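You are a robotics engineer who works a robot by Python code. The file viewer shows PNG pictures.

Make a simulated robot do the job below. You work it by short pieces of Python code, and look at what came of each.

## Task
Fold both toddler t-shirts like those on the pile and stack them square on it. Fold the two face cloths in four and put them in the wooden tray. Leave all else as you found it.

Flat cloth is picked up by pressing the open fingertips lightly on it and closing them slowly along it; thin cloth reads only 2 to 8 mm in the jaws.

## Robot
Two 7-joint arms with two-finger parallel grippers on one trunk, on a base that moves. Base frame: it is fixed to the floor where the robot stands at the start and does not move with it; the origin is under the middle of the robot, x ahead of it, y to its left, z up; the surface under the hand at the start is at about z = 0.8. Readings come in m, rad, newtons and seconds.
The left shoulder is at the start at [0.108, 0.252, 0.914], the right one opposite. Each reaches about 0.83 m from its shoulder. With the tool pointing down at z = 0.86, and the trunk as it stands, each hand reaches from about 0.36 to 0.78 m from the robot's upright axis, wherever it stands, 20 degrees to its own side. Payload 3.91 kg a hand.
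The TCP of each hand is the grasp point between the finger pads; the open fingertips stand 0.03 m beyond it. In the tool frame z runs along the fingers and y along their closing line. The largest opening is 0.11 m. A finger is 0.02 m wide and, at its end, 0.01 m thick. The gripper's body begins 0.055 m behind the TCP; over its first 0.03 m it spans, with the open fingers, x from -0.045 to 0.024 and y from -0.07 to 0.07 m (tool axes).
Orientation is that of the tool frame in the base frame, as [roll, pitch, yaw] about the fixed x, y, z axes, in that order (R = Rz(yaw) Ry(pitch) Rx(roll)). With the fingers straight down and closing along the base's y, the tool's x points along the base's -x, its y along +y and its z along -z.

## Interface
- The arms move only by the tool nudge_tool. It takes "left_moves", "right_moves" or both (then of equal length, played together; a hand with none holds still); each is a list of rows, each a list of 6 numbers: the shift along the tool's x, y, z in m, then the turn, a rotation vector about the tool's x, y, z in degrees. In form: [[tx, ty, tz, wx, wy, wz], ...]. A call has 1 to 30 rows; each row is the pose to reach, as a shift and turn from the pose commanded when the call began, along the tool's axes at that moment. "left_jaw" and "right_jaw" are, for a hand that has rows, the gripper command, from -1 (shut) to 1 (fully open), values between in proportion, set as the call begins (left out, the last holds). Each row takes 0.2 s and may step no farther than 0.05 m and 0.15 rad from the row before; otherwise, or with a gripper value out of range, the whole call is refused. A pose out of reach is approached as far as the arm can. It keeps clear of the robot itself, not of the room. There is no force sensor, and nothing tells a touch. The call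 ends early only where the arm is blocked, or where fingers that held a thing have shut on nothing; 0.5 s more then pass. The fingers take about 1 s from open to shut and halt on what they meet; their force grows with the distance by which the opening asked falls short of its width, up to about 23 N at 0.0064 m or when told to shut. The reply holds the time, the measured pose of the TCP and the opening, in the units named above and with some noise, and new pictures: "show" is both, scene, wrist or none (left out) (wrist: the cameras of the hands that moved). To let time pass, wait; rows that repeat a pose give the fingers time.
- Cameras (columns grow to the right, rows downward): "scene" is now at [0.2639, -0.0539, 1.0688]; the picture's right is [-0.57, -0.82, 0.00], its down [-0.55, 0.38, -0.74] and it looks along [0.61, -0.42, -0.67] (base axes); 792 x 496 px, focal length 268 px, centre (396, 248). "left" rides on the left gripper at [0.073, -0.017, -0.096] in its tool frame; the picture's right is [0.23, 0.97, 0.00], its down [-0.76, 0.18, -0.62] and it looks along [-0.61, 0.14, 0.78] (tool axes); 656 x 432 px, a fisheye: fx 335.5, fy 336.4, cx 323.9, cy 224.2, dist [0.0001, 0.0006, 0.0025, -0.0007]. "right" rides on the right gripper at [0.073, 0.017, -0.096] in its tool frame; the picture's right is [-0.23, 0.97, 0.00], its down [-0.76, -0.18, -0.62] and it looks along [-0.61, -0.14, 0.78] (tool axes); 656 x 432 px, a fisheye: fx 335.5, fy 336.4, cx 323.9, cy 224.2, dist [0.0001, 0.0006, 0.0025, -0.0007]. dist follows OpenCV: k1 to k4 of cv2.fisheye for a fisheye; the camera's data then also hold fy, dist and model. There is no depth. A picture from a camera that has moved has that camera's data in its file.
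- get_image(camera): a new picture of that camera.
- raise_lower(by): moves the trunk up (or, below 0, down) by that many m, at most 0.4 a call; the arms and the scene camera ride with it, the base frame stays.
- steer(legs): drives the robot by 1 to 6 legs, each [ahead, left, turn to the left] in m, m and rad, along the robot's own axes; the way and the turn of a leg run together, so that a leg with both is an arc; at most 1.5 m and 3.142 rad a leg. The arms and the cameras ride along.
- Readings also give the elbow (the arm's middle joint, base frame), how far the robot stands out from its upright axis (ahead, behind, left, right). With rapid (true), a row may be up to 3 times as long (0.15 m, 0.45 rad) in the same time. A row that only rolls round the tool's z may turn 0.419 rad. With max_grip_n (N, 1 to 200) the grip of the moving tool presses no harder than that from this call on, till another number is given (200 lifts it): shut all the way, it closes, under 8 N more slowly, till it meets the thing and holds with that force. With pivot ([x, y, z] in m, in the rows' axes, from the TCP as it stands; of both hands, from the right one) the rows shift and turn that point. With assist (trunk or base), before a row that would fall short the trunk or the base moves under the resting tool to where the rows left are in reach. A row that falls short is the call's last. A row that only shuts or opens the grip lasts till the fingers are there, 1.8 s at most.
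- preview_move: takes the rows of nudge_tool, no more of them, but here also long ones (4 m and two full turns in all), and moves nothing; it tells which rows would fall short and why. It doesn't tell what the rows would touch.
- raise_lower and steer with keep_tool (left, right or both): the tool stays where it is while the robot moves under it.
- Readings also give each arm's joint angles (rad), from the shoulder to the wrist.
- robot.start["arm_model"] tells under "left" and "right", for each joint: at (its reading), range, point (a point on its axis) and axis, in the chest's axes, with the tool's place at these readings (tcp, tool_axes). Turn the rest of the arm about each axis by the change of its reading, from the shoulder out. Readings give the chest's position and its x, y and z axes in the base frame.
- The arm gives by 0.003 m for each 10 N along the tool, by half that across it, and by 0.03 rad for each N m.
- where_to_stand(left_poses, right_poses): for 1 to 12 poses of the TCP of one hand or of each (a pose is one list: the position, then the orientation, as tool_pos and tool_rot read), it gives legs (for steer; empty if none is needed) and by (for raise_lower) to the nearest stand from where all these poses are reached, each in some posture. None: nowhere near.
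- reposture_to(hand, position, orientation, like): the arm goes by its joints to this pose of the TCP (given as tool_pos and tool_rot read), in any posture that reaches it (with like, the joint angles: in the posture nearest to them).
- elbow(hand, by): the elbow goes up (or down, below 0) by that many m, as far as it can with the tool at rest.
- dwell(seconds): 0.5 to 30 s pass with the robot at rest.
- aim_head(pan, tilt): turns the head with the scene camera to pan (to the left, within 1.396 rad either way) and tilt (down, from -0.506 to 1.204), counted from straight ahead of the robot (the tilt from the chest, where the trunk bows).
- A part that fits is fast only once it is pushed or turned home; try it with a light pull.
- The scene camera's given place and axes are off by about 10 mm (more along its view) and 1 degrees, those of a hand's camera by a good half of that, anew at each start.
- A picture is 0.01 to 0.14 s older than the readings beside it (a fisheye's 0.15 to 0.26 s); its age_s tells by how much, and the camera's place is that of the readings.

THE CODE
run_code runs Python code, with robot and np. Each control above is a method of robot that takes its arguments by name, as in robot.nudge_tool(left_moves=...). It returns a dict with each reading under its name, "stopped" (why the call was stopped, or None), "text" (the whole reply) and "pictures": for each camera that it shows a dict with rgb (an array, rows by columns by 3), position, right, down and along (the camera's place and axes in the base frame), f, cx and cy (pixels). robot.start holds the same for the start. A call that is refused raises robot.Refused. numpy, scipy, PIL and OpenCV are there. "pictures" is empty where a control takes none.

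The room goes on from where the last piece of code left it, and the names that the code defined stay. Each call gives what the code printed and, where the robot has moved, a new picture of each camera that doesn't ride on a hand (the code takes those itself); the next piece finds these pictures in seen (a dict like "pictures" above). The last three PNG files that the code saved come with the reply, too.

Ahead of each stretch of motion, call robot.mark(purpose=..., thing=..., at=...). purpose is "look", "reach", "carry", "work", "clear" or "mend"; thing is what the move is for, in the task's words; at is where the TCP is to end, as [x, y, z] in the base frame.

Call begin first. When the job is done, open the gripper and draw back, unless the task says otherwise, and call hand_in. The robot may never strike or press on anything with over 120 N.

Request:
begin()

```text
The code runs in /workdir/runs/start0.
clock: 0.0
left_tool_pos: [0.4937, 0.0829, 0.9593]
left_tool_rot: [-3.138, 0.002, -3.133]
left_grip_width: 0.1099
left_joint angles: [2.763, 0.419, -1.489, 1.635, 2.044, -1.803, 1.3]
left_elbow: [0.386, 0.36, 1.0641]
right_tool_pos: [0.3648, -0.3713, 1.0091]
right_tool_rot: [-3.138, -0.002, -3.137]
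right_grip_width: 0.1099
right_joint angles: [0.829, 2.155, 0.461, 1.981, 2.36, -1.796, 0.602]
right_elbow: [0.111, -0.522, 1.111]
trunk travel left (down, up): [-0.175, 0.339]
robot x, y, heading: [-0.001, 0.0033, 0.0]
stands out: [0.54, 0.32, 0.43, 0.6]
chest position: [0.093, -0.0, 0.9272]
chest axes: [[0.7612, 0.0, -0.6485], [0.0, 1.0, 0.0], [0.6485, 0.0, 0.7612]]
head pan, tilt: [-0.606, 0.735]
at 0 s; pictures: scene
```

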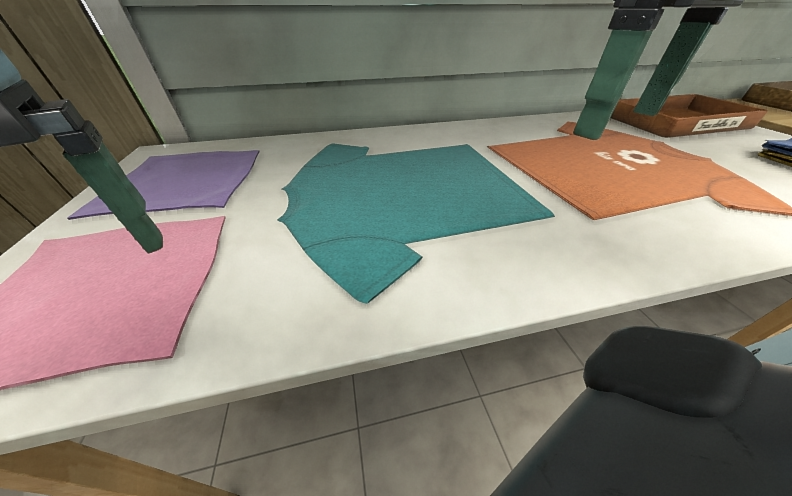

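```python
import json
from PIL import Image
print({k:v for k,v in robot.start.items() if k not in('pictures','text')})
print({k:{a:b for a,b in v.items() if a!='rgb'} for k,v in robot.start['pictures'].items()})
for c in ['left','right','scene']:
    r=robot.get_image(camera=c)
    p=r['pictures'][c]
    print(c,{a:b for a,b in p.items() if a!='rgb'})
    Image.fromarray(p['rgb']).save(f'{c}0.png')
print([m for m in dir(robot) if not m.startswith('_')])
```

```text
{'stopped': None, 'clock': 0.0, 'left_tool_pos': [0.4937, 0.0829, 0.9593], 'left_tool_rot': [-3.138, 0.002, -3.133], 'left_grip_width': 0.1099, 'left_joint angles': [2.763, 0.419, -1.489, 1.635, 2.044, -1.803, 1.3], 'left_elbow': [0.386, 0.36, 1.0641], 'right_tool_pos': [0.3648, -0.3713, 1.0091], 'right_tool_rot': [-3.138, -0.002, -3.137], 'right_grip_width': 0.1099, 'right_joint angles': [0.829, 2.155, 0.461, 1.981, 2.36, -1.796, 0.602], 'right_elbow': [0.111, -0.522, 1.111], 'trunk travel left (down, up)': [-0.175, 0.339], 'robot x, y, heading': [-0.001, 0.0033, 0.0], 'stands out': [0.54, 0.32, 0.43, 0.6], 'chest position': [0.093, -0.0, 0.9272], 'chest axes': [[0.7612, 0.0, -0.6485], [0.0, 1.0, 0.0], [0.6485, 0.0, 0.7612]], 'head pan, tilt': [-0.606, 0.735], 'arm_model': {'left': {'at': [2.76338, 0.41958, -1.48911, 1.63537, 2.04448, -1.80293, 1.29975], 'range': [[-1.15192, 2.96706], [-0.40143, 2.56563], [-2.56563, 2.56563], [0.03491, 2.51327], [-2.86234, 2.86234], [-2.00713, 2.00713], [-3.00197, 3.00197]], 'point': [[0.02, 0.182, 0.0], [0.02, 0.252, 0.0], [0.0537, 0.2927, 0.0847], [0.1344, 0.3603, 0.2947], [0.1498, 0.2788, 0.3555], [0.1607, 0.0836, 0.429], [0.1964, 0.0834, 0.3871]], 'axis': [[0.0, -1.0, 0.0], [-0.9293, 0.0, 0.3692], [-0.3372, -0.4074, -0.8487], [0.9385, -0.0745, -0.3371], [-0.0522, 0.9346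, -0.3519], [-0.7318, -0.2756, -0.6233], [-0.6493, 0.0039, 0.7606]], 'slides': [False, False, False, False, False, False, False], 'tcp': [0.2841, 0.0829, 0.2845], 'tool_axes': [[-0.7606, -0.0082, -0.6492], [-0.0037, 1.0, -0.0083], [0.6493, -0.0039, -0.7606]]}, 'right': {'at': [0.82833, 2.15548, 0.46147, 1.9813, 2.35934, -1.79594, 0.60266], 'range': [[-1.15192, 2.96706], [-0.40143, 2.56563], [-2.56563, 2.56563], [0.03491, 2.51327], [-2.86234, 2.86234], [-2.00713, 2.00713], [-3.00197, 3.00197]], 'point': [[0.02, -0.182, 0.0], [0.02, -0.252, 0.0], [-0.0206, -0.3353, 0.0373], [-0.1054, -0.5221, 0.1515], [-0.0668, -0.4873, 0.2401], [0.0307, -0.3707, 0.3835], [0.0663, -0.3709, 0.3416]], 'axis': [[0.0, -1.0, 0.0], [-0.676, 0.0, -0.7369], [-0.4067, -0.8338, 0.3732], [-0.8512, 0.4943, 0.1767], [0.4665, 0.5581, 0.6862], [0.4342, -0.8204, 0.3721], [0.647, -0.0034, -0.7624]], 'slides': [False, False, False, False, False, False, False], 'tcp': [0.1536, -0.3713, 0.2386], 'tool_axes': [[-0.7625, -0.0059, -0.647], [-0.0023, 1.0, -0.0064], [0.647, -0.0034, -0.7624]]}}}
{'scene': {'position': array([ 0.2639, -0.0539,  1.0688]), 'right': array([-0.5686, -0.8226,  0.    ]), 'down': array([-0.5514,  0.3811, -0.7421]), 'along': array([ 0.6105, -0.4219, -0.6703]), 'f': 267.5, 'cx': 396.0, 'cy': 248.0, 'age_s': 0.048}, 'right': {'position': array([ 0.2925, -0.3548,  1.1049]), 'right': array([ 0.2227,  0.9749, -0.0035]), 'down': array([ 0.7637, -0.1723,  0.6223]), 'along': array([ 0.606 , -0.1413, -0.7828]), 'f': 335.5, 'cx': 323.9, 'cy': 224.2, 'fy': 336.4, 'dist': array([ 0.0001,  0.0006,  0.0025, -0.0007]), 'model': 'fisheye', 'age_s': 0.169}, 'left': {'position': array([0.4201, 0.0662, 1.0562]), 'right': array([-0.2339,  0.9722, -0.0039]), 'down': array([0.7598, 0.1853, 0.6232]), 'along': array([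 0.6066,  0.1429, -0.782 ]), 'f': 335.5, 'cx': 323.9, 'cy': 224.2, 'fy': 336.4, 'dist': array([ 0.0001,  0.0006,  0.0025, -0.0007]), 'model': 'fisheye', 'age_s': 0.229}}
left {'position': array([0.4201, 0.0662, 1.0562]), 'right': array([-0.2339,  0.9722, -0.0039]), 'down': array([0.7598, 0.1853, 0.6232]), 'along': array([ 0.6066,  0.1429, -0.782 ]), 'f': 335.5, 'cx': 323.9, 'cy': 224.2, 'fy': 336.4, 'dist': array([ 0.0001,  0.0006,  0.0025, -0.0007]), 'model': 'fisheye', 'age_s': 0.229}
right {'position': array([ 0.2925, -0.3548,  1.1049]), 'right': array([ 0.2227,  0.9749, -0.0035]), 'down': array([ 0.7637, -0.1723,  0.6223]), 'along': array([ 0.606 , -0.1413, -0.7828]), 'f': 335.5, 'cx': 323.9, 'cy': 224.2, 'fy': 336.4, 'dist': array([ 0.0001,  0.0006,  0.0025, -0.0007]), 'model': 'fisheye', 'age_s': 0.169}
scene {'position': array([ 0.2639, -0.0539,  1.0688]), 'right': array([-0.5686, -0.8226,  0.    ]), 'down': array([-0.5514,  0.3811, -0.7421]), 'along': array([ 0.6105, -0.4219, -0.6703]), 'f': 267.5, 'cx': 396.0, 'cy': 248.0, 'age_s': 0.048}
['Refused', 'start']
at 0 s; pictures: left0.png, right0.png, scene0.png
```

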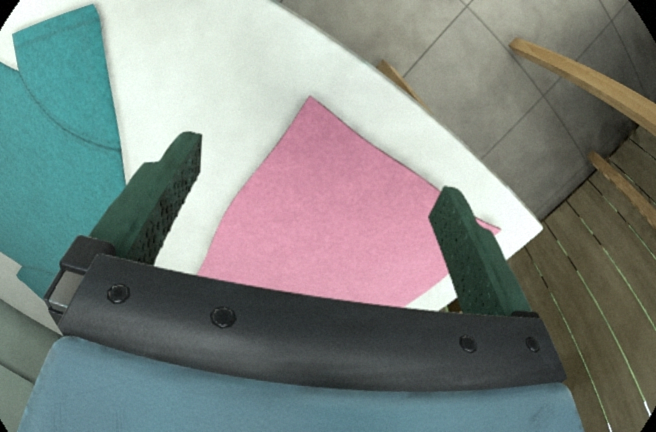

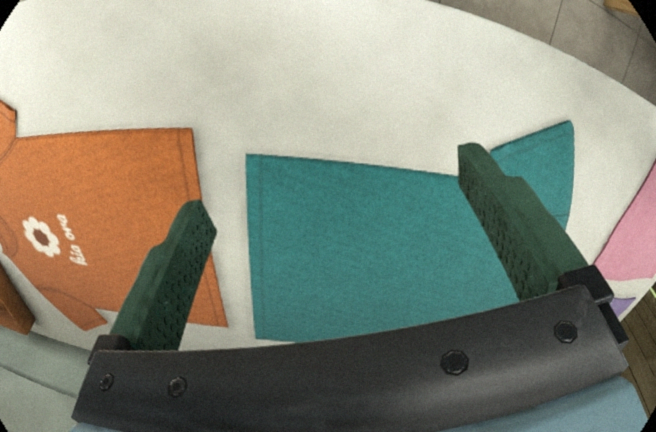

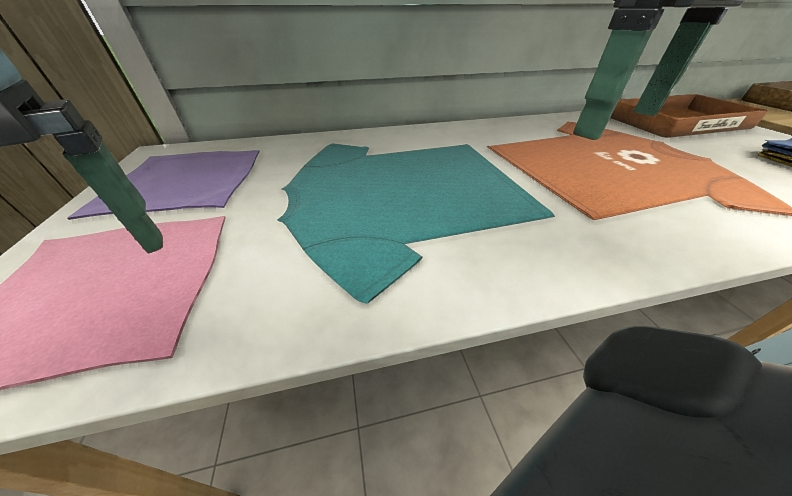

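```python
import cv2
from scipy.spatial.transform import Rotation as Rot
def ray(p,u,v):
    if p.get('model')=='fisheye':
        K=np.array([[p['f'],0,p['cx']],[0,p['fy'],p['cy']],[0,0,1]])
        x=(u-p['cx'])/p['f']; y=(v-p['cy'])/p['fy']; td=np.hypot(x,y); th=td
        k=p['dist']
        for _ in range(10):
            th=td/(1+k[0]*th**2+k[1]*th**4+k[2]*th**6+k[3]*th**8)
        s=np.sin(th)/max(td,1e-9)
        d=np.array(p['right'])*x*s+np.array(p['down'])*y*s+np.array(p['along'])*np.cos(th)
    else:
        d=np.array(p['right'])*(u-p['cx'])/p['f']+np.array(p['down'])*(v-p['cy'])/p['f']+np.array(p['along'])
    return d/np.linalg.norm(d)
def onz(p,u,v,z=0.8):
    d=ray(p,u,v); o=np.array(p['position']); return o+d*(z-o[2])/d[2]
def proj(p,P):
    P=np.asarray(P,float); q=P-np.array(p['position'])
    x=q@np.array(p['right']); y=q@np.array(p['down']); z=q@np.array(p['along'])
    if p.get('model')=='fisheye':
        r=np.hypot(x,y); th=np.arctan2(r,z); k=p['dist']
        td=th*(1+k[0]*th**2+k[1]*th**4+k[2]*th**6+k[3]*th**8)
        s=td/np.maximum(r,1e-9)
        return np.stack([p['cx']+p['f']*x*s,p['cy']+p['fy']*y*s],-1)
    zz=np.where(z>1e-3,z,np.nan)
    return np.stack([p['cx']+p['f']*x/zz,p['cy']+p['f']*y/zz],-1)
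def ortho(p,x0,x1,y0,y1,z=0.8,res=0.001,grid=0.05):
    # top view: up = +x, left = +y
    xs=np.arange(x1,x0,-res); ys=np.arange(y1,y0,-res)
    X,Y=np.meshgrid(xs,ys,indexing='ij')
    uv=proj(p,np.stack([X,Y,np.full_like(X,z)],-1)); uv=np.nan_to_num(uv,nan=-1).astype(np.float32)
    im=cv2.remap(p['rgb'],uv[...,0],uv[...,1],cv2.INTER_CUBIC)
    if grid:
        ov=im.copy()
        for x in np.arange(np.ceil(x0/grid)*grid,x1,grid):
            r=int(round((x1-x)/res)); cv2.line(ov,(0,r),(im.shape[1],r),(0,0,0),1)
        for y in np.arange(np.ceil(y0/grid)*grid,y1,grid):
            c=int(round((y1-y)/res)); cv2.line(ov,(c,0),(c,im.shape[0]),(0,0,0),1)
        im=cv2.addWeighted(ov,0.25,im,0.75,0)
        for x in np.arange(np.ceil(x0/grid)*grid,x1,grid):
            r=int(round((x1-x)/res)); cv2.putText(im,f'{x:.2f}',(2,r-2),0,0.4,(255,0,0),1)
        for y in np.arange(np.ceil(y0/grid)*grid,y1,grid):
            c=int(round((y1-y)/res)); cv2.putText(im,f'{y:.2f}',(c+2,12),0,0.35,(0,0,255),1)
    return im
def save(im,n,s=1):
    if s!=1: im=cv2.resize(im,None,fx=s,fy=s,interpolation=cv2.INTER_CUBIC)
    Image.fromarray(im).save(n+'.png')
P0=robot.get_image(camera='scene')['pictures']['scene']
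L0=robot.get_image(camera='left')['pictures']['left']
R0=robot.get_image(camera='right')['pictures']['right']
robot.mark(purpose='look',thing='pile and wooden tray',at=[0.3648,-0.3713,1.0091])
r=robot.aim_head(pan=-1.2,tilt=0.5)
P1=r['pictures']['scene']
print(r['text'])
save(P1['rgb'],'p1',2)
save(ortho(P0,0.3,1.1,-1.1,0.4,res=0.001),'o0')
```

```text
clock: 1.4
left_tool_pos: [0.4937, 0.0829, 0.9593]
left_tool_rot: [-3.138, 0.002, -3.133]
left_grip_width: 0.1099
left_joint angles: [2.763, 0.419, -1.489, 1.635, 2.044, -1.803, 1.3]
left_elbow: [0.386, 0.36, 1.0641]
right_tool_pos: [0.3648, -0.3713, 1.0091]
right_tool_rot: [-3.138, -0.002, -3.137]
right_grip_width: 0.1099
right_joint angles: [0.829, 2.155, 0.461, 1.981, 2.36, -1.796, 0.602]
right_elbow: [0.111, -0.522, 1.111]
trunk travel left (down, up): [-0.175, 0.339]
robot x, y, heading: [-0.001, 0.0033, 0.0]
stands out: [0.54, 0.32, 0.43, 0.6]
chest position: [0.093, -0.0, 0.9271]
chest axes: [[0.7612, 0.0, -0.6485], [0.0, 1.0, 0.0], [0.6485, 0.0, 0.7612]]
head pan, tilt: [-1.203, 0.501]
at 1 s; pictures: scene, p1.png, o0.png
```

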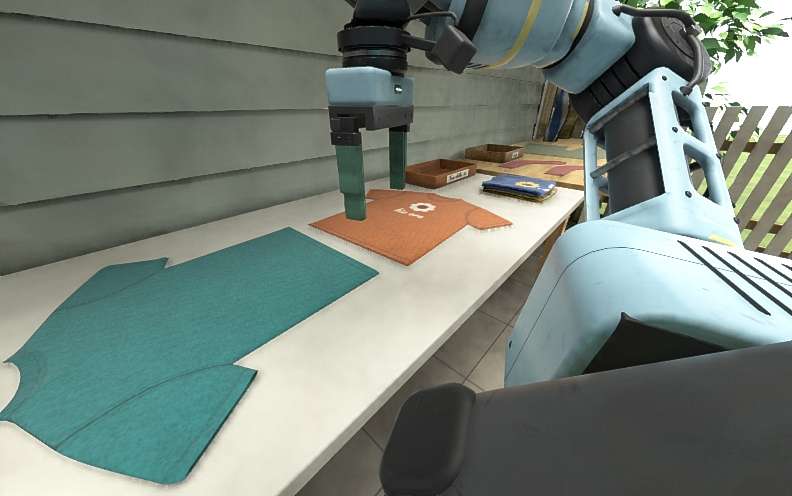

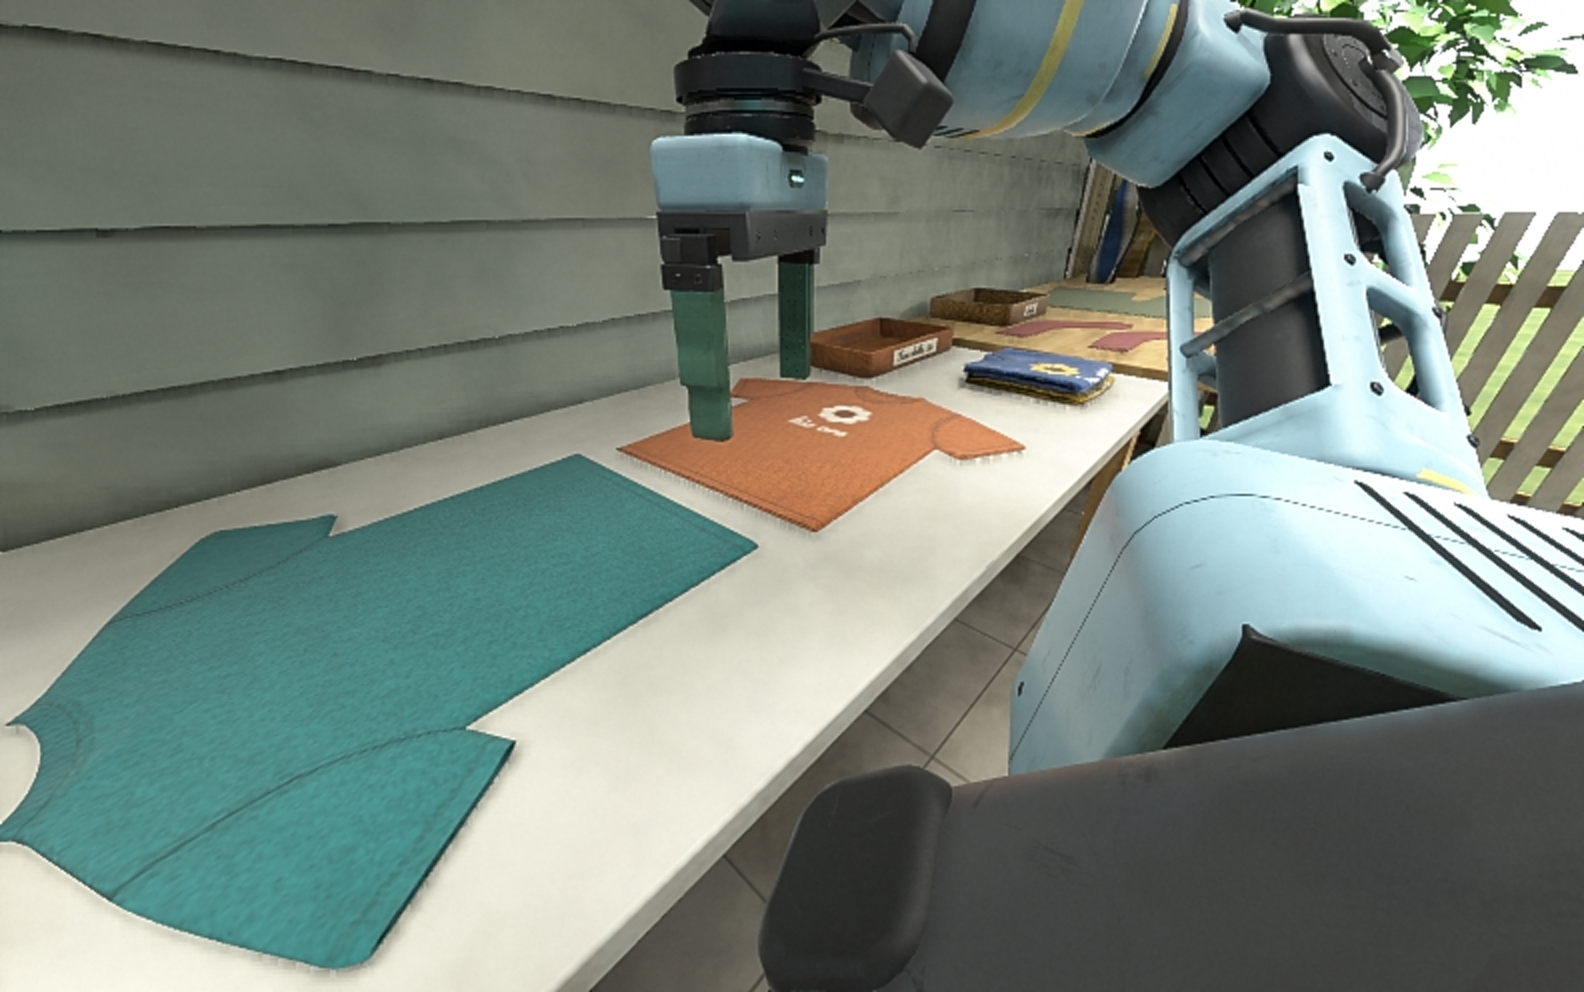

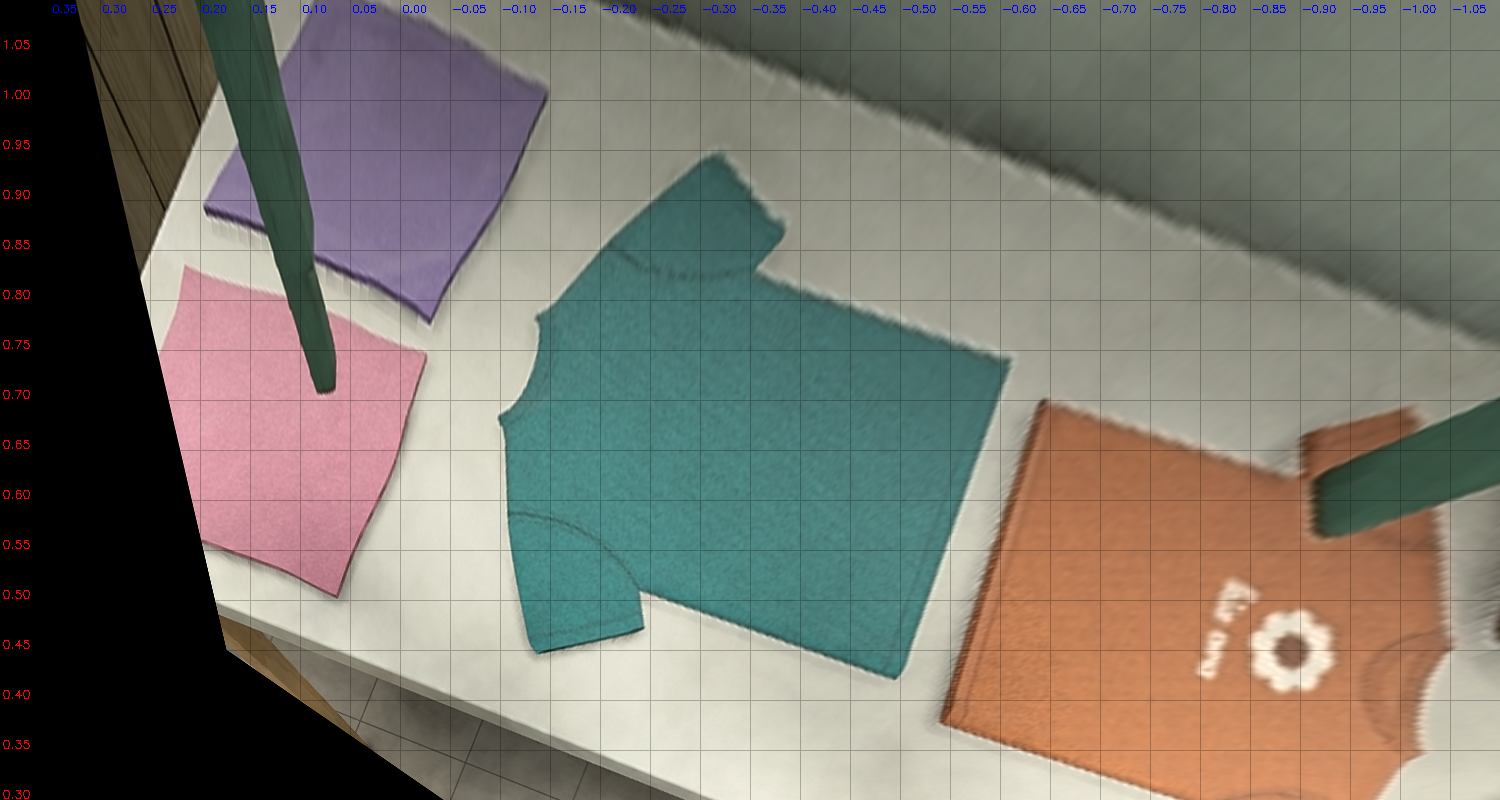

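```python
save(ortho(P1,-0.4,1.0,-2.3,0.0,res=0.0015,grid=0.1),'o1')
save(P1['rgb'][120:220,380:600],'p1c',7)
```

```text
at 1 s; pictures: o1.png, p1c.png
```

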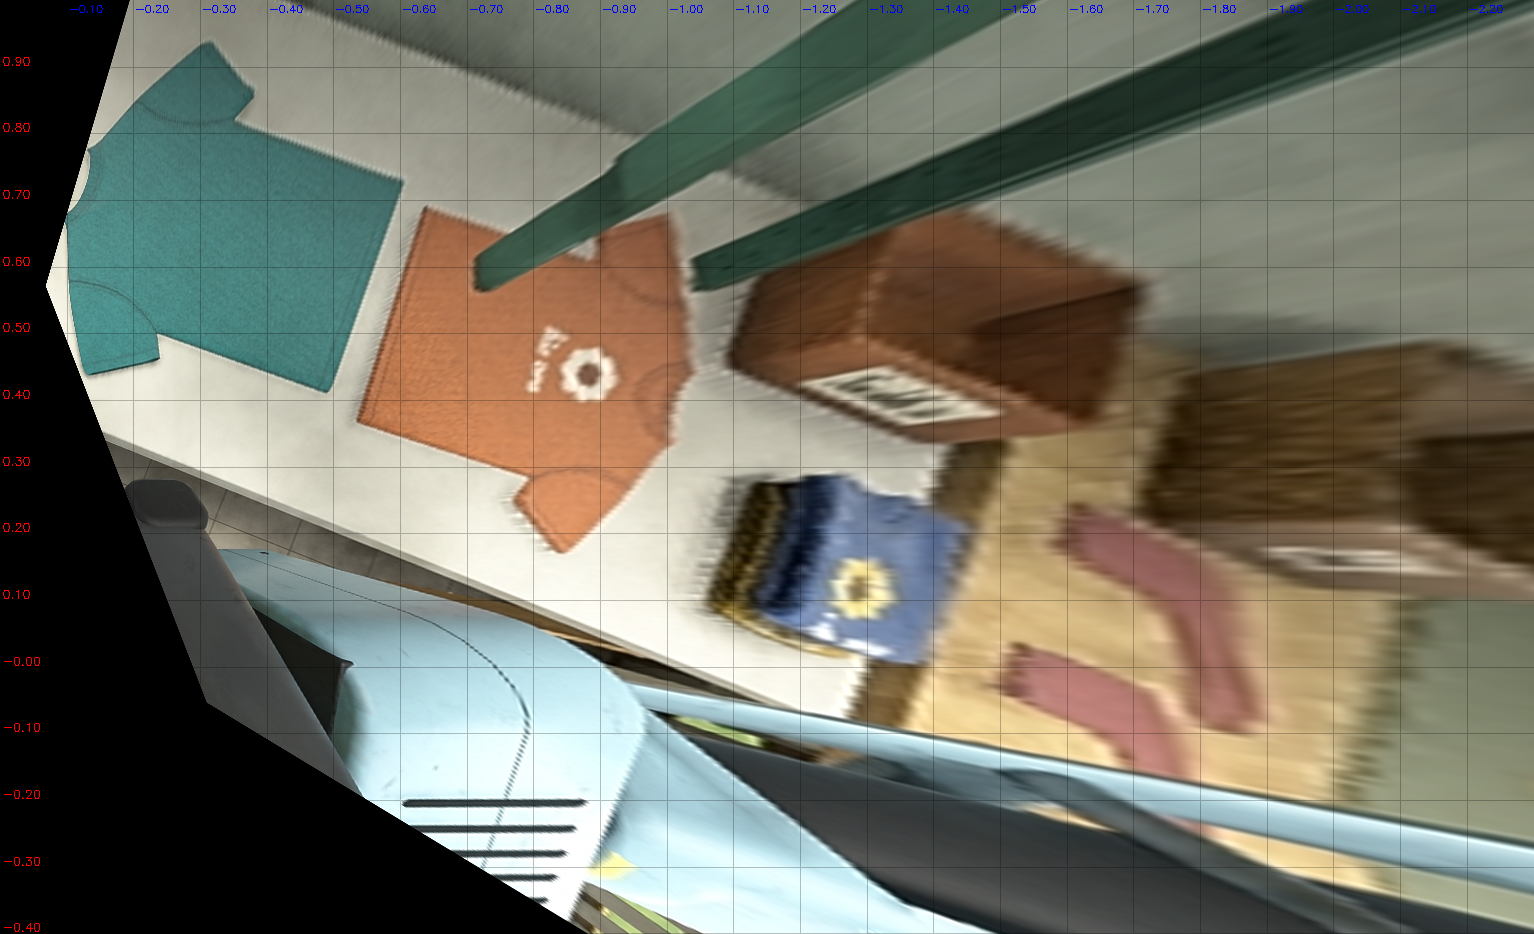

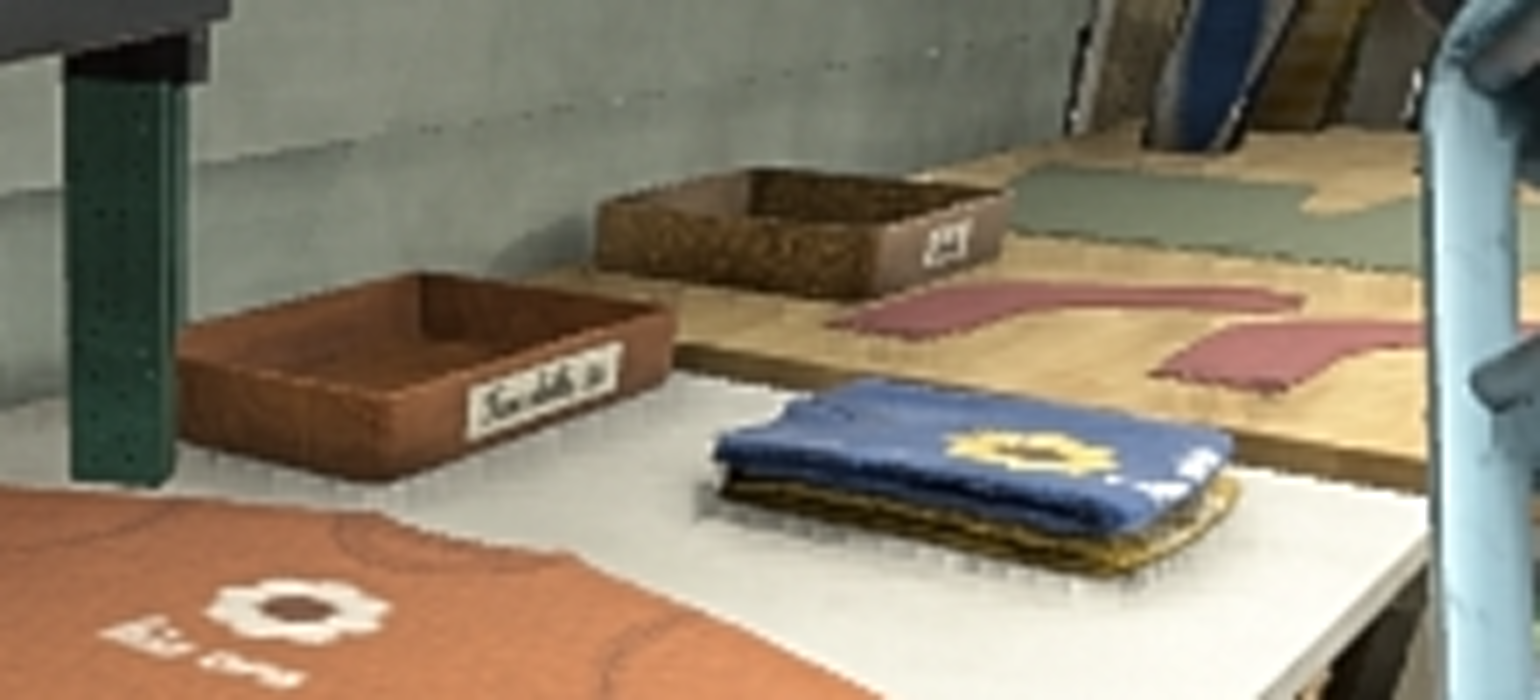

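```python
robot.mark(purpose='look',thing='table edge and floor',at=[0.3648,-0.3713,1.0091])
r=robot.aim_head(pan=-0.2,tilt=1.2)
P2=r['pictures']['scene']
print({a:b for a,b in P2.items() if a!='rgb'})
save(P2['rgb'],'p2',2)
```

```text
{'position': array([ 0.2461, -0.0122,  1.0318]), 'right': array([-0.1993, -0.9799,  0.    ]), 'down': array([-0.9137,  0.1858, -0.3616]), 'along': array([ 0.3543, -0.072 , -0.9323]), 'f': 267.5, 'cx': 396.0, 'cy': 248.0, 'age_s': 0.037}
at 3 s; pictures: scene, p2.png
```

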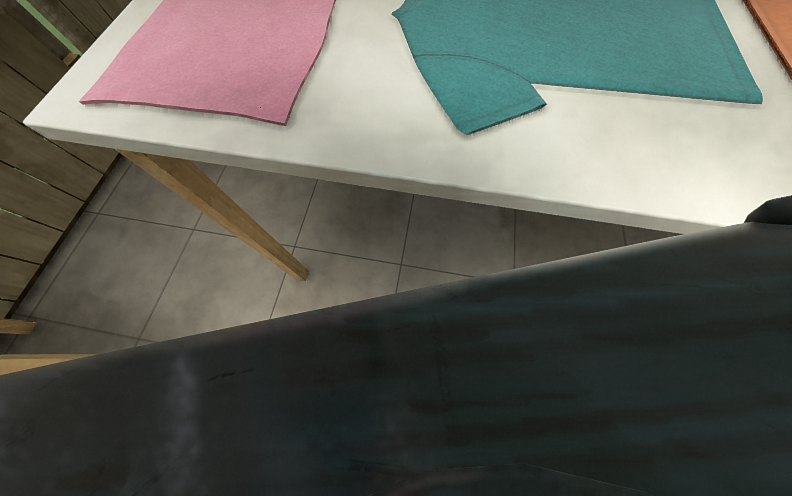

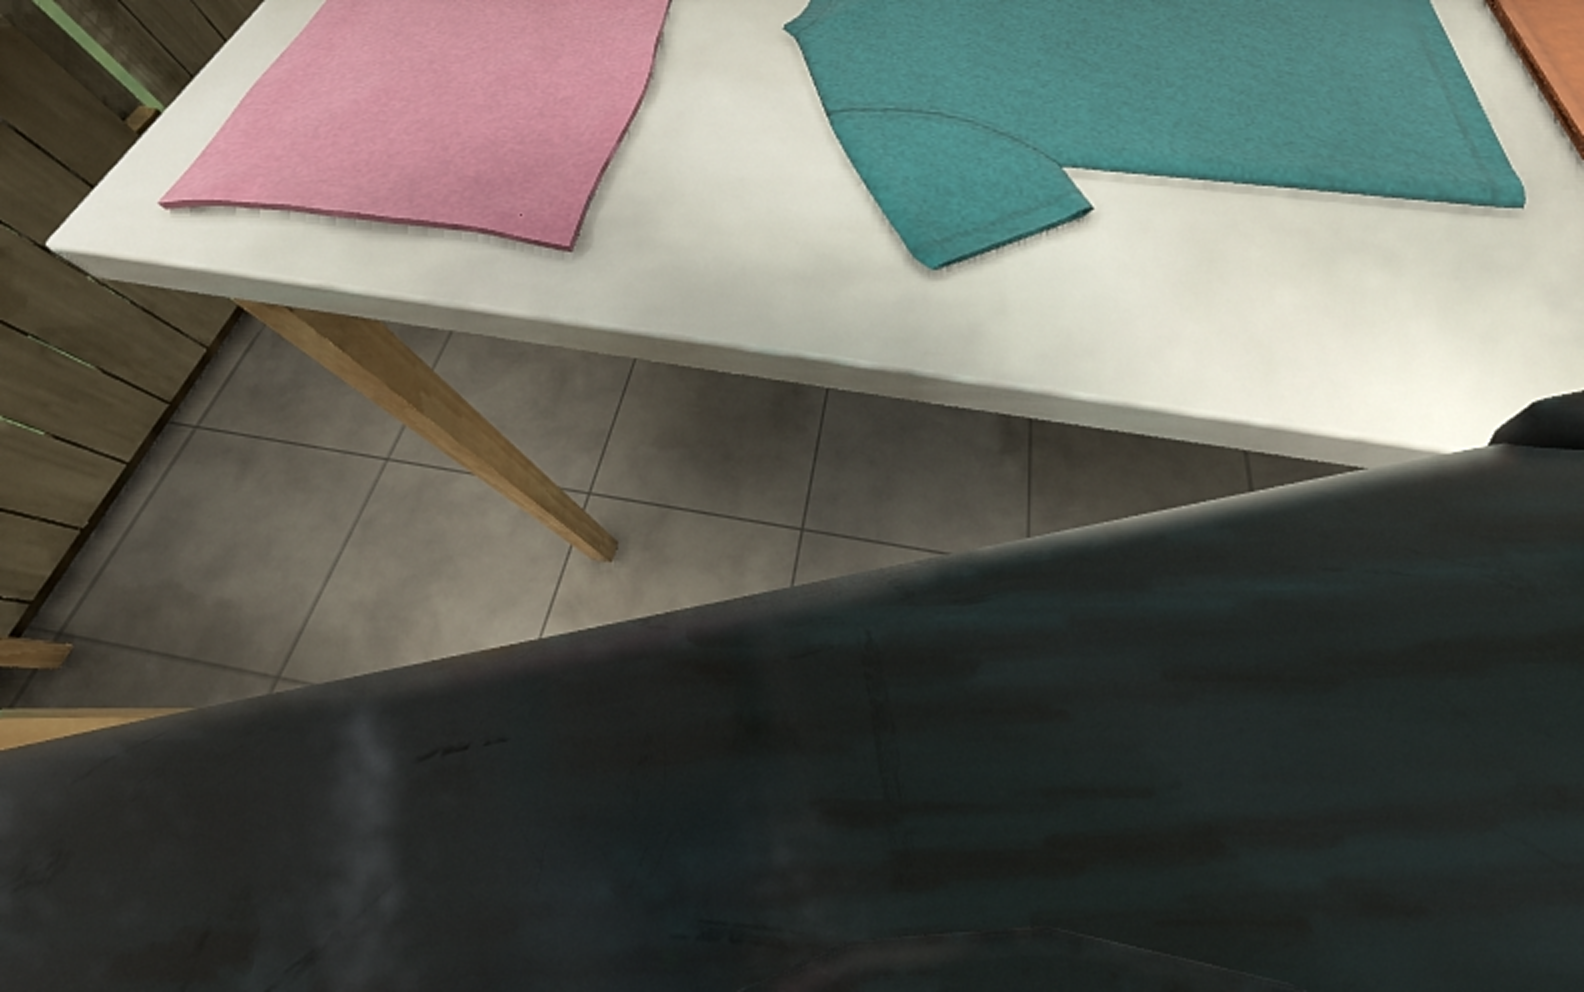

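```python
def tri(obs):
    A=np.zeros((3,3)); b=np.zeros(3)
    for p,u,v in obs:
        d=ray(p,u,v); M=np.eye(3)-np.outer(d,d); A+=M; b+=M@np.array(p['position'])
    X=np.linalg.solve(A,b)
    return X,[np.round(proj(p,X)-[u,v],1).tolist() for p,u,v in obs]
np.set_printoptions(precision=4,suppress=True,linewidth=160)
print('pink NR',tri([(P0,172,357),(P2,286,124),(L0,310,96)]))
print('teal sleeve out',tri([(P0,367,303),(P2,466,135),(L0,95,4),(R0,572,121)]))
print('teal sleeve in',tri([(P0,422,257),(P2,547,105),(L0,13,34),(P1,257,371)]))
print('teal hem near',tri([(P0,555,215),(P2,762,102),(R0,246,154),(P1,379,273)]))
print('teal hem far',tri([(P0,468,144),(R0,256,339),(P1,289,227)]))
print('or hem near',tri([(P0,595,219),(R0,192,128),(P1,408,265)]))
print('or hem far',tri([(P0,487,146),(R0,228,327),(P1,308,224)]))
print('table corner',tri([(P2,23,122),(L0,543,229)]))
for z in (0.8,):
    a=onz(P2,23,122,z); b=onz(P2,700,216,z); c=onz(P1,585,194,z); d=onz(P1,275,496,z)
    print(a,b,c,d, np.degrees(np.arctan2(a[0]-b[0],a[1]-b[1])), np.degrees(np.arctan2(d[0]-c[0],d[1]-c[1])))
print(robot.where_to_stand(left_poses=[[0.85,-0.25,0.83,-3.14,0,-3.14-0.37]],right_poses=[[0.74,-0.58,0.83,-3.14,0,-3.14-0.37]]))
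```

```text
pink NR (array([0.5006, 0.0654, 0.8017]), [[-3.8, 1.8], [-3.3, 3.4], [-10.1, 2.1]])
teal sleeve out (array([ 0.437 , -0.122 ,  0.8153]), [[-8.3, 3.7], [-2.9, 0.7], [-11.7, -3.2], [-4.6, -0.1]])
teal sleeve in (array([ 0.4672, -0.2372,  0.8004]), [[-1.3, 3.1], [1.1, 4.9], [-4.9, 3.5], [-3.5, -0.9]])
teal hem near (array([ 0.4101, -0.4625,  0.8179]), [[-1.6, 1.8], [10.9, 1.9], [-3.0, -3.0], [-6.1, -0.3]])
teal hem far (array([ 0.686 , -0.5537,  0.8307]), [[0.9, -1.0], [-1.9, -5.7], [-3.5, -1.7]])
or hem near (array([ 0.3649, -0.5016,  0.8233]), [[1.4, 0.6], [-3.7, -5.9], [-4.5, -0.7]])
or hem far (array([ 0.6572, -0.5885,  0.8273]), [[1.1, -0.9], [-1.8, -4.6], [-3.2, -1.0]])
table corner (array([0.5626, 0.3502, 0.8057]), [[-3.9, -0.3], [-2.1, -0.5]])
[0.5693 0.3549 0.8   ] [ 0.3079 -0.3271  0.8   ] [-0.0736 -1.2217  0.8   ] [ 0.3543 -0.1516  0.8   ] 20.97145589698121 21.794686518093982
{'stopped': None, 'text': 'legs: [[0.225, -0.225, 0.0], [0.0, 0.0, -0.262]]\nby: 0.1', 'legs': [[0.225, -0.225, 0.0], [0.0, 0.0, -0.262]], 'by': 0.1, 'pictures': {}}
at 3 s; pictures: scene
```

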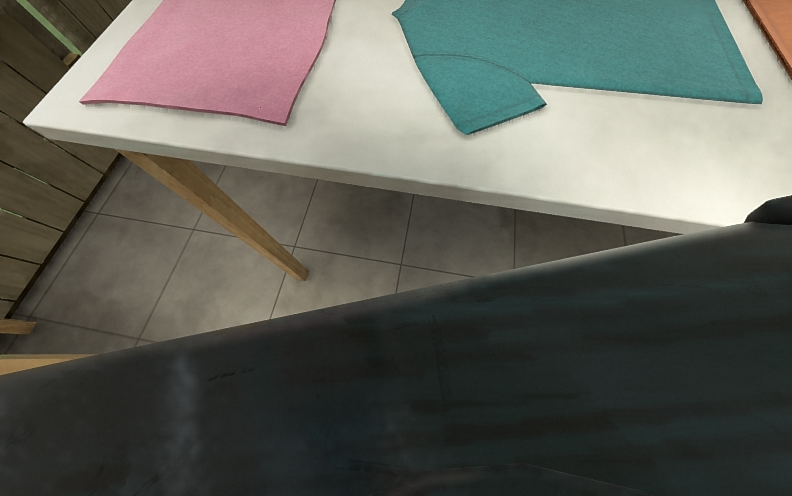

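```python
robot.mark(purpose='reach',thing='teal toddler t-shirt',at=[0.4937,0.0829,1.11])
r=robot.raise_lower(by=0.15)
print(r['text'])
P3=robot.get_image(camera='scene')['pictures']['scene']
L3=robot.get_image(camera='left')['pictures']['left']
R3=robot.get_image(camera='right')['pictures']['right']
print({a:b for a,b in P3.items() if a!='rgb'})
save(L3['rgb'],'l3',2); save(R3['rgb'],'r3',2)
```

```text
clock: 5.5
left_tool_pos: [0.4939, 0.0827, 1.1083]
left_tool_rot: [-3.14, -0.003, -3.135]
left_grip_width: 0.1099
left_joint angles: [2.414, 0.34, -1.227, 1.504, 1.834, -2.011, 1.278]
left_elbow: [0.385, 0.3369, 1.1599]
right_tool_pos: [0.365, -0.3717, 1.158]
right_tool_rot: [-3.14, -0.003, -3.135]
right_grip_width: 0.1099
right_joint angles: [0.59, 2.229, 0.463, 1.892, 2.358, -1.74, 0.534]
right_elbow: [0.0982, -0.5071, 1.2761]
trunk travel left (down, up): [-0.325, 0.189]
robot x, y, heading: [-0.0009, 0.0033, 0.0]
stands out: [0.54, 0.31, 0.41, 0.59]
chest position: [0.0602, -0.0, 1.0722]
chest axes: [[0.8454, 0.0001, -0.5342], [0.0, 1.0, 0.0001], [0.5342, -0.0001, 0.8454]]
head pan, tilt: [-0.201, 1.201]
{'position': array([ 0.1991, -0.0123,  1.1893]), 'right': array([-0.1992, -0.98  , -0.0001]), 'down': array([-0.9137,  0.1857, -0.3614]), 'along': array([ 0.3541, -0.0719, -0.9324]), 'f': 267.5, 'cx': 396.0, 'cy': 248.0, 'age_s': 0.05}
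at 5 s; pictures: scene, l3.png, r3.png
```

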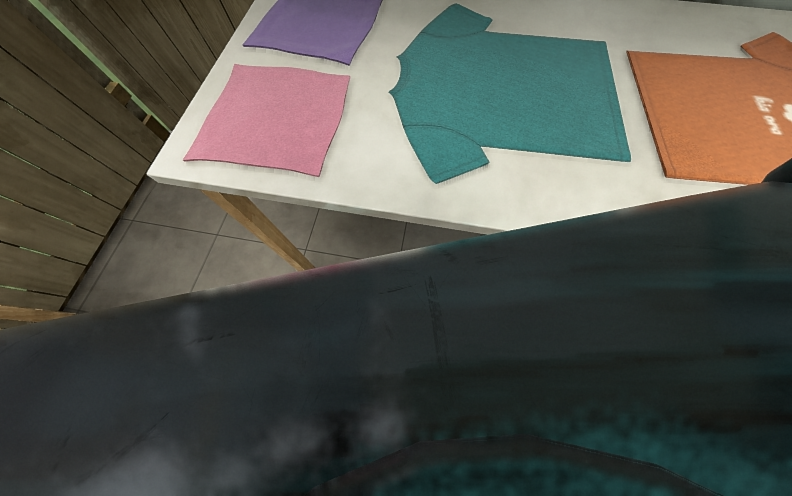

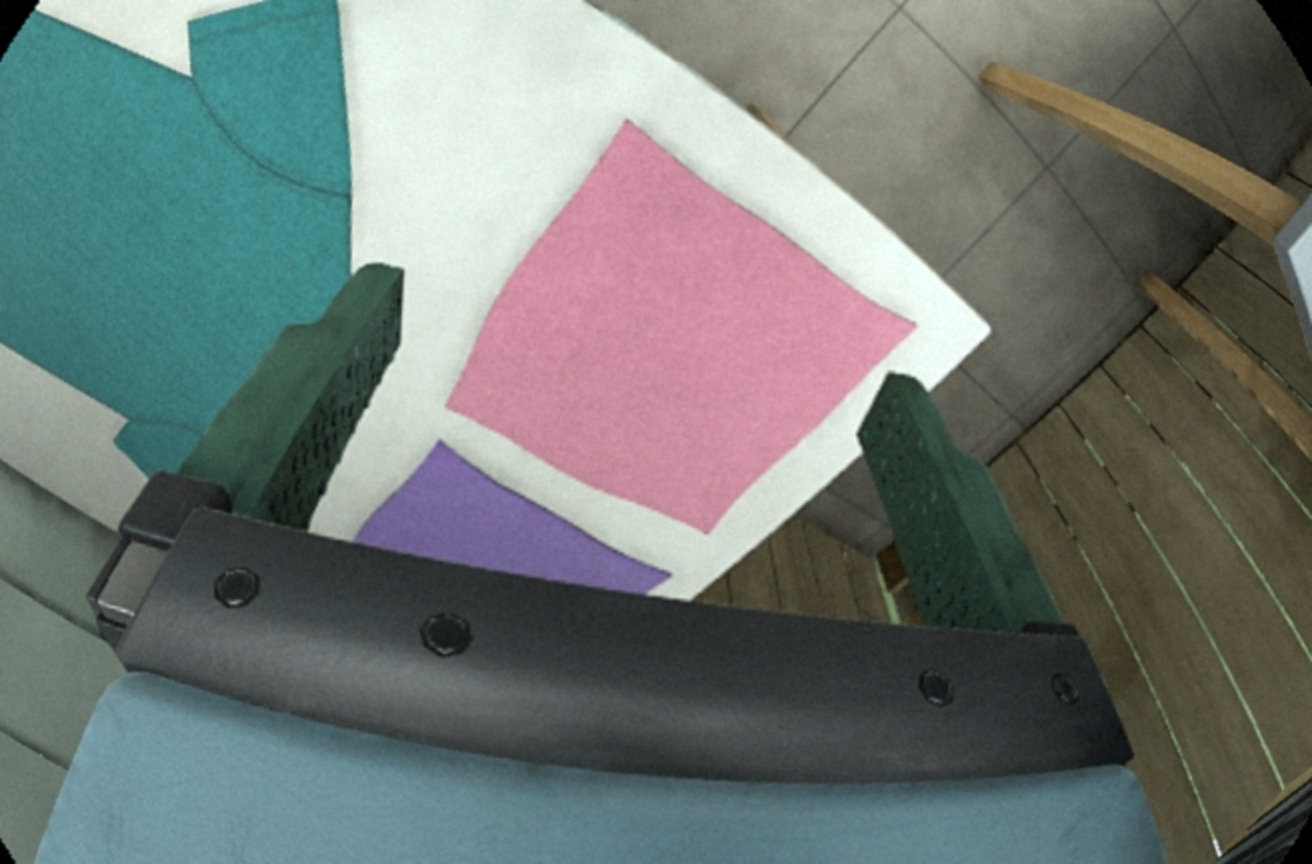

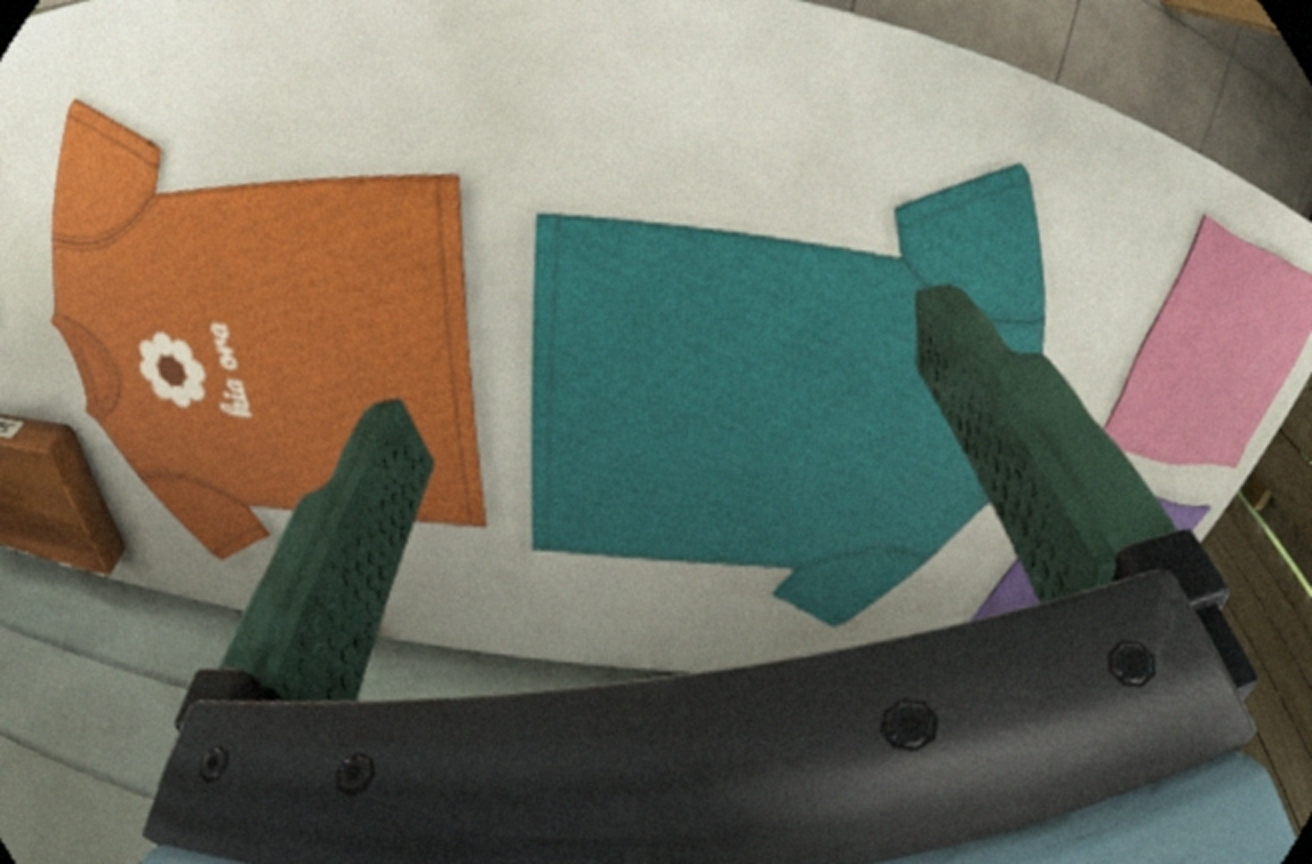

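```python
PIC=dict(P0=P0,P1=P1,P2=P2,P3=P3,L0=L0,L3=L3,R0=R0,R3=R3)
OBS={
'A':dict(P0=(172,357),P2=(286,124),P3=(319,176),L0=(310,96),L3=(313.5,60),R3=(602.5,107.5)),
'B':dict(P2=(80,102),P3=(184,160),L0=(501,232),L3=(458,162)),
'C':dict(P0=(225,216),P3=(350,76),L3=(223,203)),
'D':dict(P0=(43,240),P3=(235,65),L3=(354,267),R3=(617,233)),
'E':dict(P0=(223,206),P3=(349,64),L3=(220,220)),
'F':dict(P0=(68,218),P3=(243,45),L3=(336,287),R3=(605,253)),
'G':dict(P0=(422,257),P1=(257,371),P2=(547,105),P3=(489,163),L0=(13,34),L3=(94,10),R3=(447.5,104)),
'H':dict(P0=(406,243),P1=(234,364),P2=(531,83),P3=(481,146),L3=(95,38),R3=(451,129)),
'I':dict(P0=(555,215),P1=(379,273),P2=(762,102),P3=(630,161),R0=(246,154),R3=(269,106.5)),
'J':dict(P0=(468,144),P1=(289,227),P3=(606,41),R0=(256,339),R3=(266.5,274)),
'K':dict(P0=(595,219),P1=(408,265),P3=(666,177),R0=(192,128),R3=(229,87.5)),
'M':dict(P0=(487,146),P1=(308,224),P3=(627,51),R0=(228,327),R3=(243,262.5)),
'N':dict(P0=(369,147),P1=(168,258),P3=(493,19),L3=(57,220),R3=(387,297)),
'T':dict(P2=(23,122),P3=(147,174),L0=(543,229),L3=(495,164))}
def crop(p,u,v,h=9,s=7):
    M=np.array([[s,0,h*s-u*s],[0,s,h*s-v*s]],float)
    c=cv2.warpAffine(p['rgb'],M,(2*h*s,2*h*s),flags=cv2.INTER_CUBIC)
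    cv2.drawMarker(c,(h*s,h*s),(255,0,0),cv2.MARKER_CROSS,9,1); return c
def montage(OBS,name,ncol=12):
    t=[]
    for k,o in OBS.items():
        for n,(u,v) in o.items():
            c=crop(PIC[n],u,v); cv2.putText(c,k+' '+n,(2,12),0,0.45,(255,255,0),1); t.append(c)
    while len(t)%ncol: t.append(t[0]*0)
    save(np.vstack([np.hstack(t[i:i+ncol]) for i in range(0,len(t),ncol)]),name)
montage(OBS,'m')
```

```text
at 5 s; pictures: m.png
```

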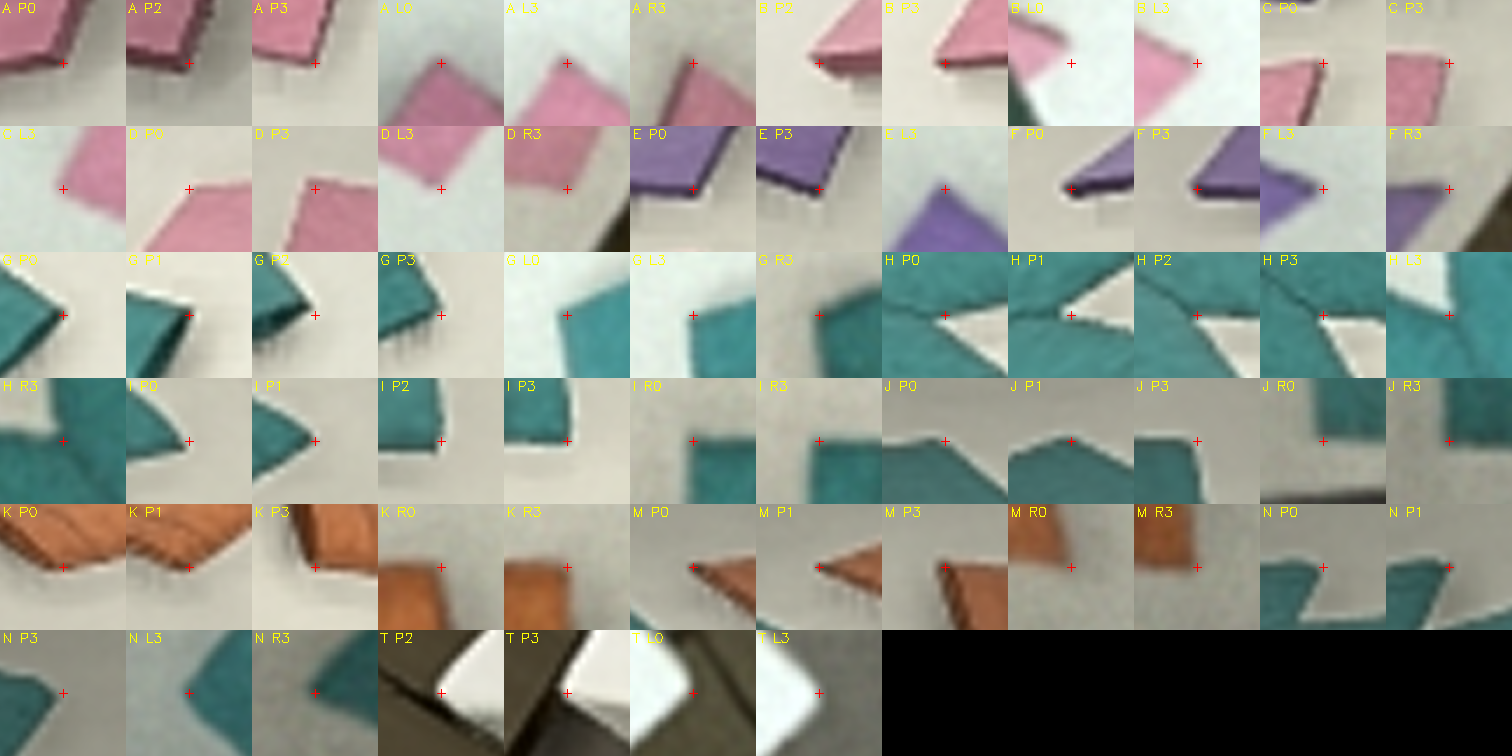

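```python
from scipy.optimize import least_squares
OBS['B']['L0']=(501,229.5); OBS['D']['P3']=(234,63.5); OBS['G']['P2']=(546.5,104);OBS['I']['P2']=(762,103.5);OBS['I']['P0']=(554.5,216);OBS['J']['R0']=(255,338);OBS['H']['R3']=(450,128);OBS['M']['P3']=(626.3,50.5);OBS['N']['P3']=(492,19.5);OBS['F']['L3']=(335,287)
def Rm(rpy): return Rot.from_euler('xyz',rpy).as_matrix()
def corr(p,c):
    A=np.stack([p['right'],p['down'],p['along']],1).astype(float)
    U,_,Vt=np.linalg.svd(A); A=U@Vt
    q=dict(p); q['position']=np.array(p['position'])+A@c[:3]
    B=A@Rot.from_rotvec(c[3:]).as_matrix()
    q['right'],q['down'],q['along']=B[:,0],B[:,1],B[:,2]; return q
st=robot.start
for n,h in (('L0','left'),('R0','right')):
    R=Rm(st[h+'_tool_rot']); t=np.array(st[h+'_tool_pos'])
    im=cv2.resize(PIC[n]['rgb'],None,fx=2,fy=2,interpolation=cv2.INTER_CUBIC)
    for sx in(-1,1):
        for yy in(-.065,-.055,.055,.065):
            uv=proj(PIC[n],t+R@[sx*.01,yy,.03]); print(n,sx,yy,uv)
            cv2.circle(im,tuple(int(round(a)) for a in uv*2+.5),3,(255,0,0),-1)
    save(im[200:600,250:1100],'f'+n,1.8)
keys=list(OBS)
def fit(OBS,extra=None):
    keys=list(OBS)
    X0=np.array([tri([(PIC[n],*uv) for n,uv in OBS[k].items()])[0] for k in keys])
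    def res(x):
        C={'P':x[0:6],'L':x[6:12],'R':x[12:18]}; zt=x[18]; X=x[19:].reshape(-1,3)
        Q={n:corr(p,C[n[0]]) for n,p in PIC.items()}
        out=[]
        for k,P in zip(keys,X):
            for n,uv in OBS[k].items(): out+=list((proj(Q[n],P)-uv)/1.0)
            if k[0]=='T': out.append((P[2]-zt)/0.001)
            elif k[0]!='_': out.append((P[2]-zt-0.005)/0.003)
        out+=list(C['P']/[.008,.008,.012,.013,.013,.013])+list(C['L']/[.005,.005,.007,.008,.008,.008])+list(C['R']/[.005,.005,.007,.008,.008,.008])
        if extra: out+=extra(Q)
        return np.array(out)
    s=least_squares(res,np.r_[np.zeros(18),0.8,X0.ravel()],loss='soft_l1')
    cov=np.linalg.inv(s.jac.T@s.jac)
    return s,keys,np.sqrt(np.diag(cov))
s,keys,sd=fit(OBS)
print(s.x[:18].reshape(3,6),s.x[18],sd[:19],np.sqrt(np.mean(s.fun**2)))
for k,P in zip(keys,s.x[19:].reshape(-1,3)): print(k,P)
```

```text
L0 -1 -0.065 [179.7882 172.0381]
L0 -1 -0.055 [199.9181 175.4666]
L0 -1 0.055 [426.8394 218.6925]
L0 -1 0.065 [444.0999 222.3239]
L0 1 -0.065 [179.8942 132.5524]
L0 1 -0.055 [201.3992 135.7883]
L0 1 0.055 [443.2517 185.289 ]
L0 1 0.065 [461.1103 189.9117]
R0 -1 -0.065 [202.156  222.0599]
R0 -1 -0.055 [219.5166 218.3572]
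R0 -1 0.055 [448.6613 174.2489]
R0 -1 0.065 [468.9852 170.765 ]
R0 1 -0.065 [184.847  189.3691]
R0 1 -0.055 [202.8006 184.6478]
R0 1 0.055 [447.1202 134.0701]
R0 1 0.065 [468.8442 130.7884]
[[-0.0141  0.0089 -0.0055  0.0011 -0.0002  0.0051]
 [ 0.0017 -0.001  -0.0051 -0.0158  0.0103 -0.0005]
 [-0.0001 -0.0024  0.0048  0.0052 -0.0095  0.0096]] 0.8013637424787136 [0.0025 0.0022 0.0021 0.003  0.0027 0.0025 0.0025 0.0031 0.0018 0.0043 0.0044 0.0028 0.0032 0.003  0.0027 0.0045 0.0046 0.0028 0.0032] 0.45498093473460693
A [0.4964 0.0767 0.8059]
B [0.5784 0.3077 0.8068]
C [ 0.7307 -0.0109  0.8062]
D [0.8142 0.2223 0.8088]
E [ 0.7651 -0.0137  0.8069]
F [0.8749 0.2044 0.8068]
G [ 0.4638 -0.2193  0.8066]
H [ 0.5016 -0.218   0.8049]
I [ 0.4151 -0.4647  0.8051]
J [ 0.7212 -0.5762  0.8067]
K [ 0.3723 -0.5085  0.8056]
M [ 0.6866 -0.6097  0.8045]
N [ 0.8449 -0.3573  0.8075]
T [0.5663 0.3724 0.8014]
at 5 s; pictures: fL0.png, fR0.png
```

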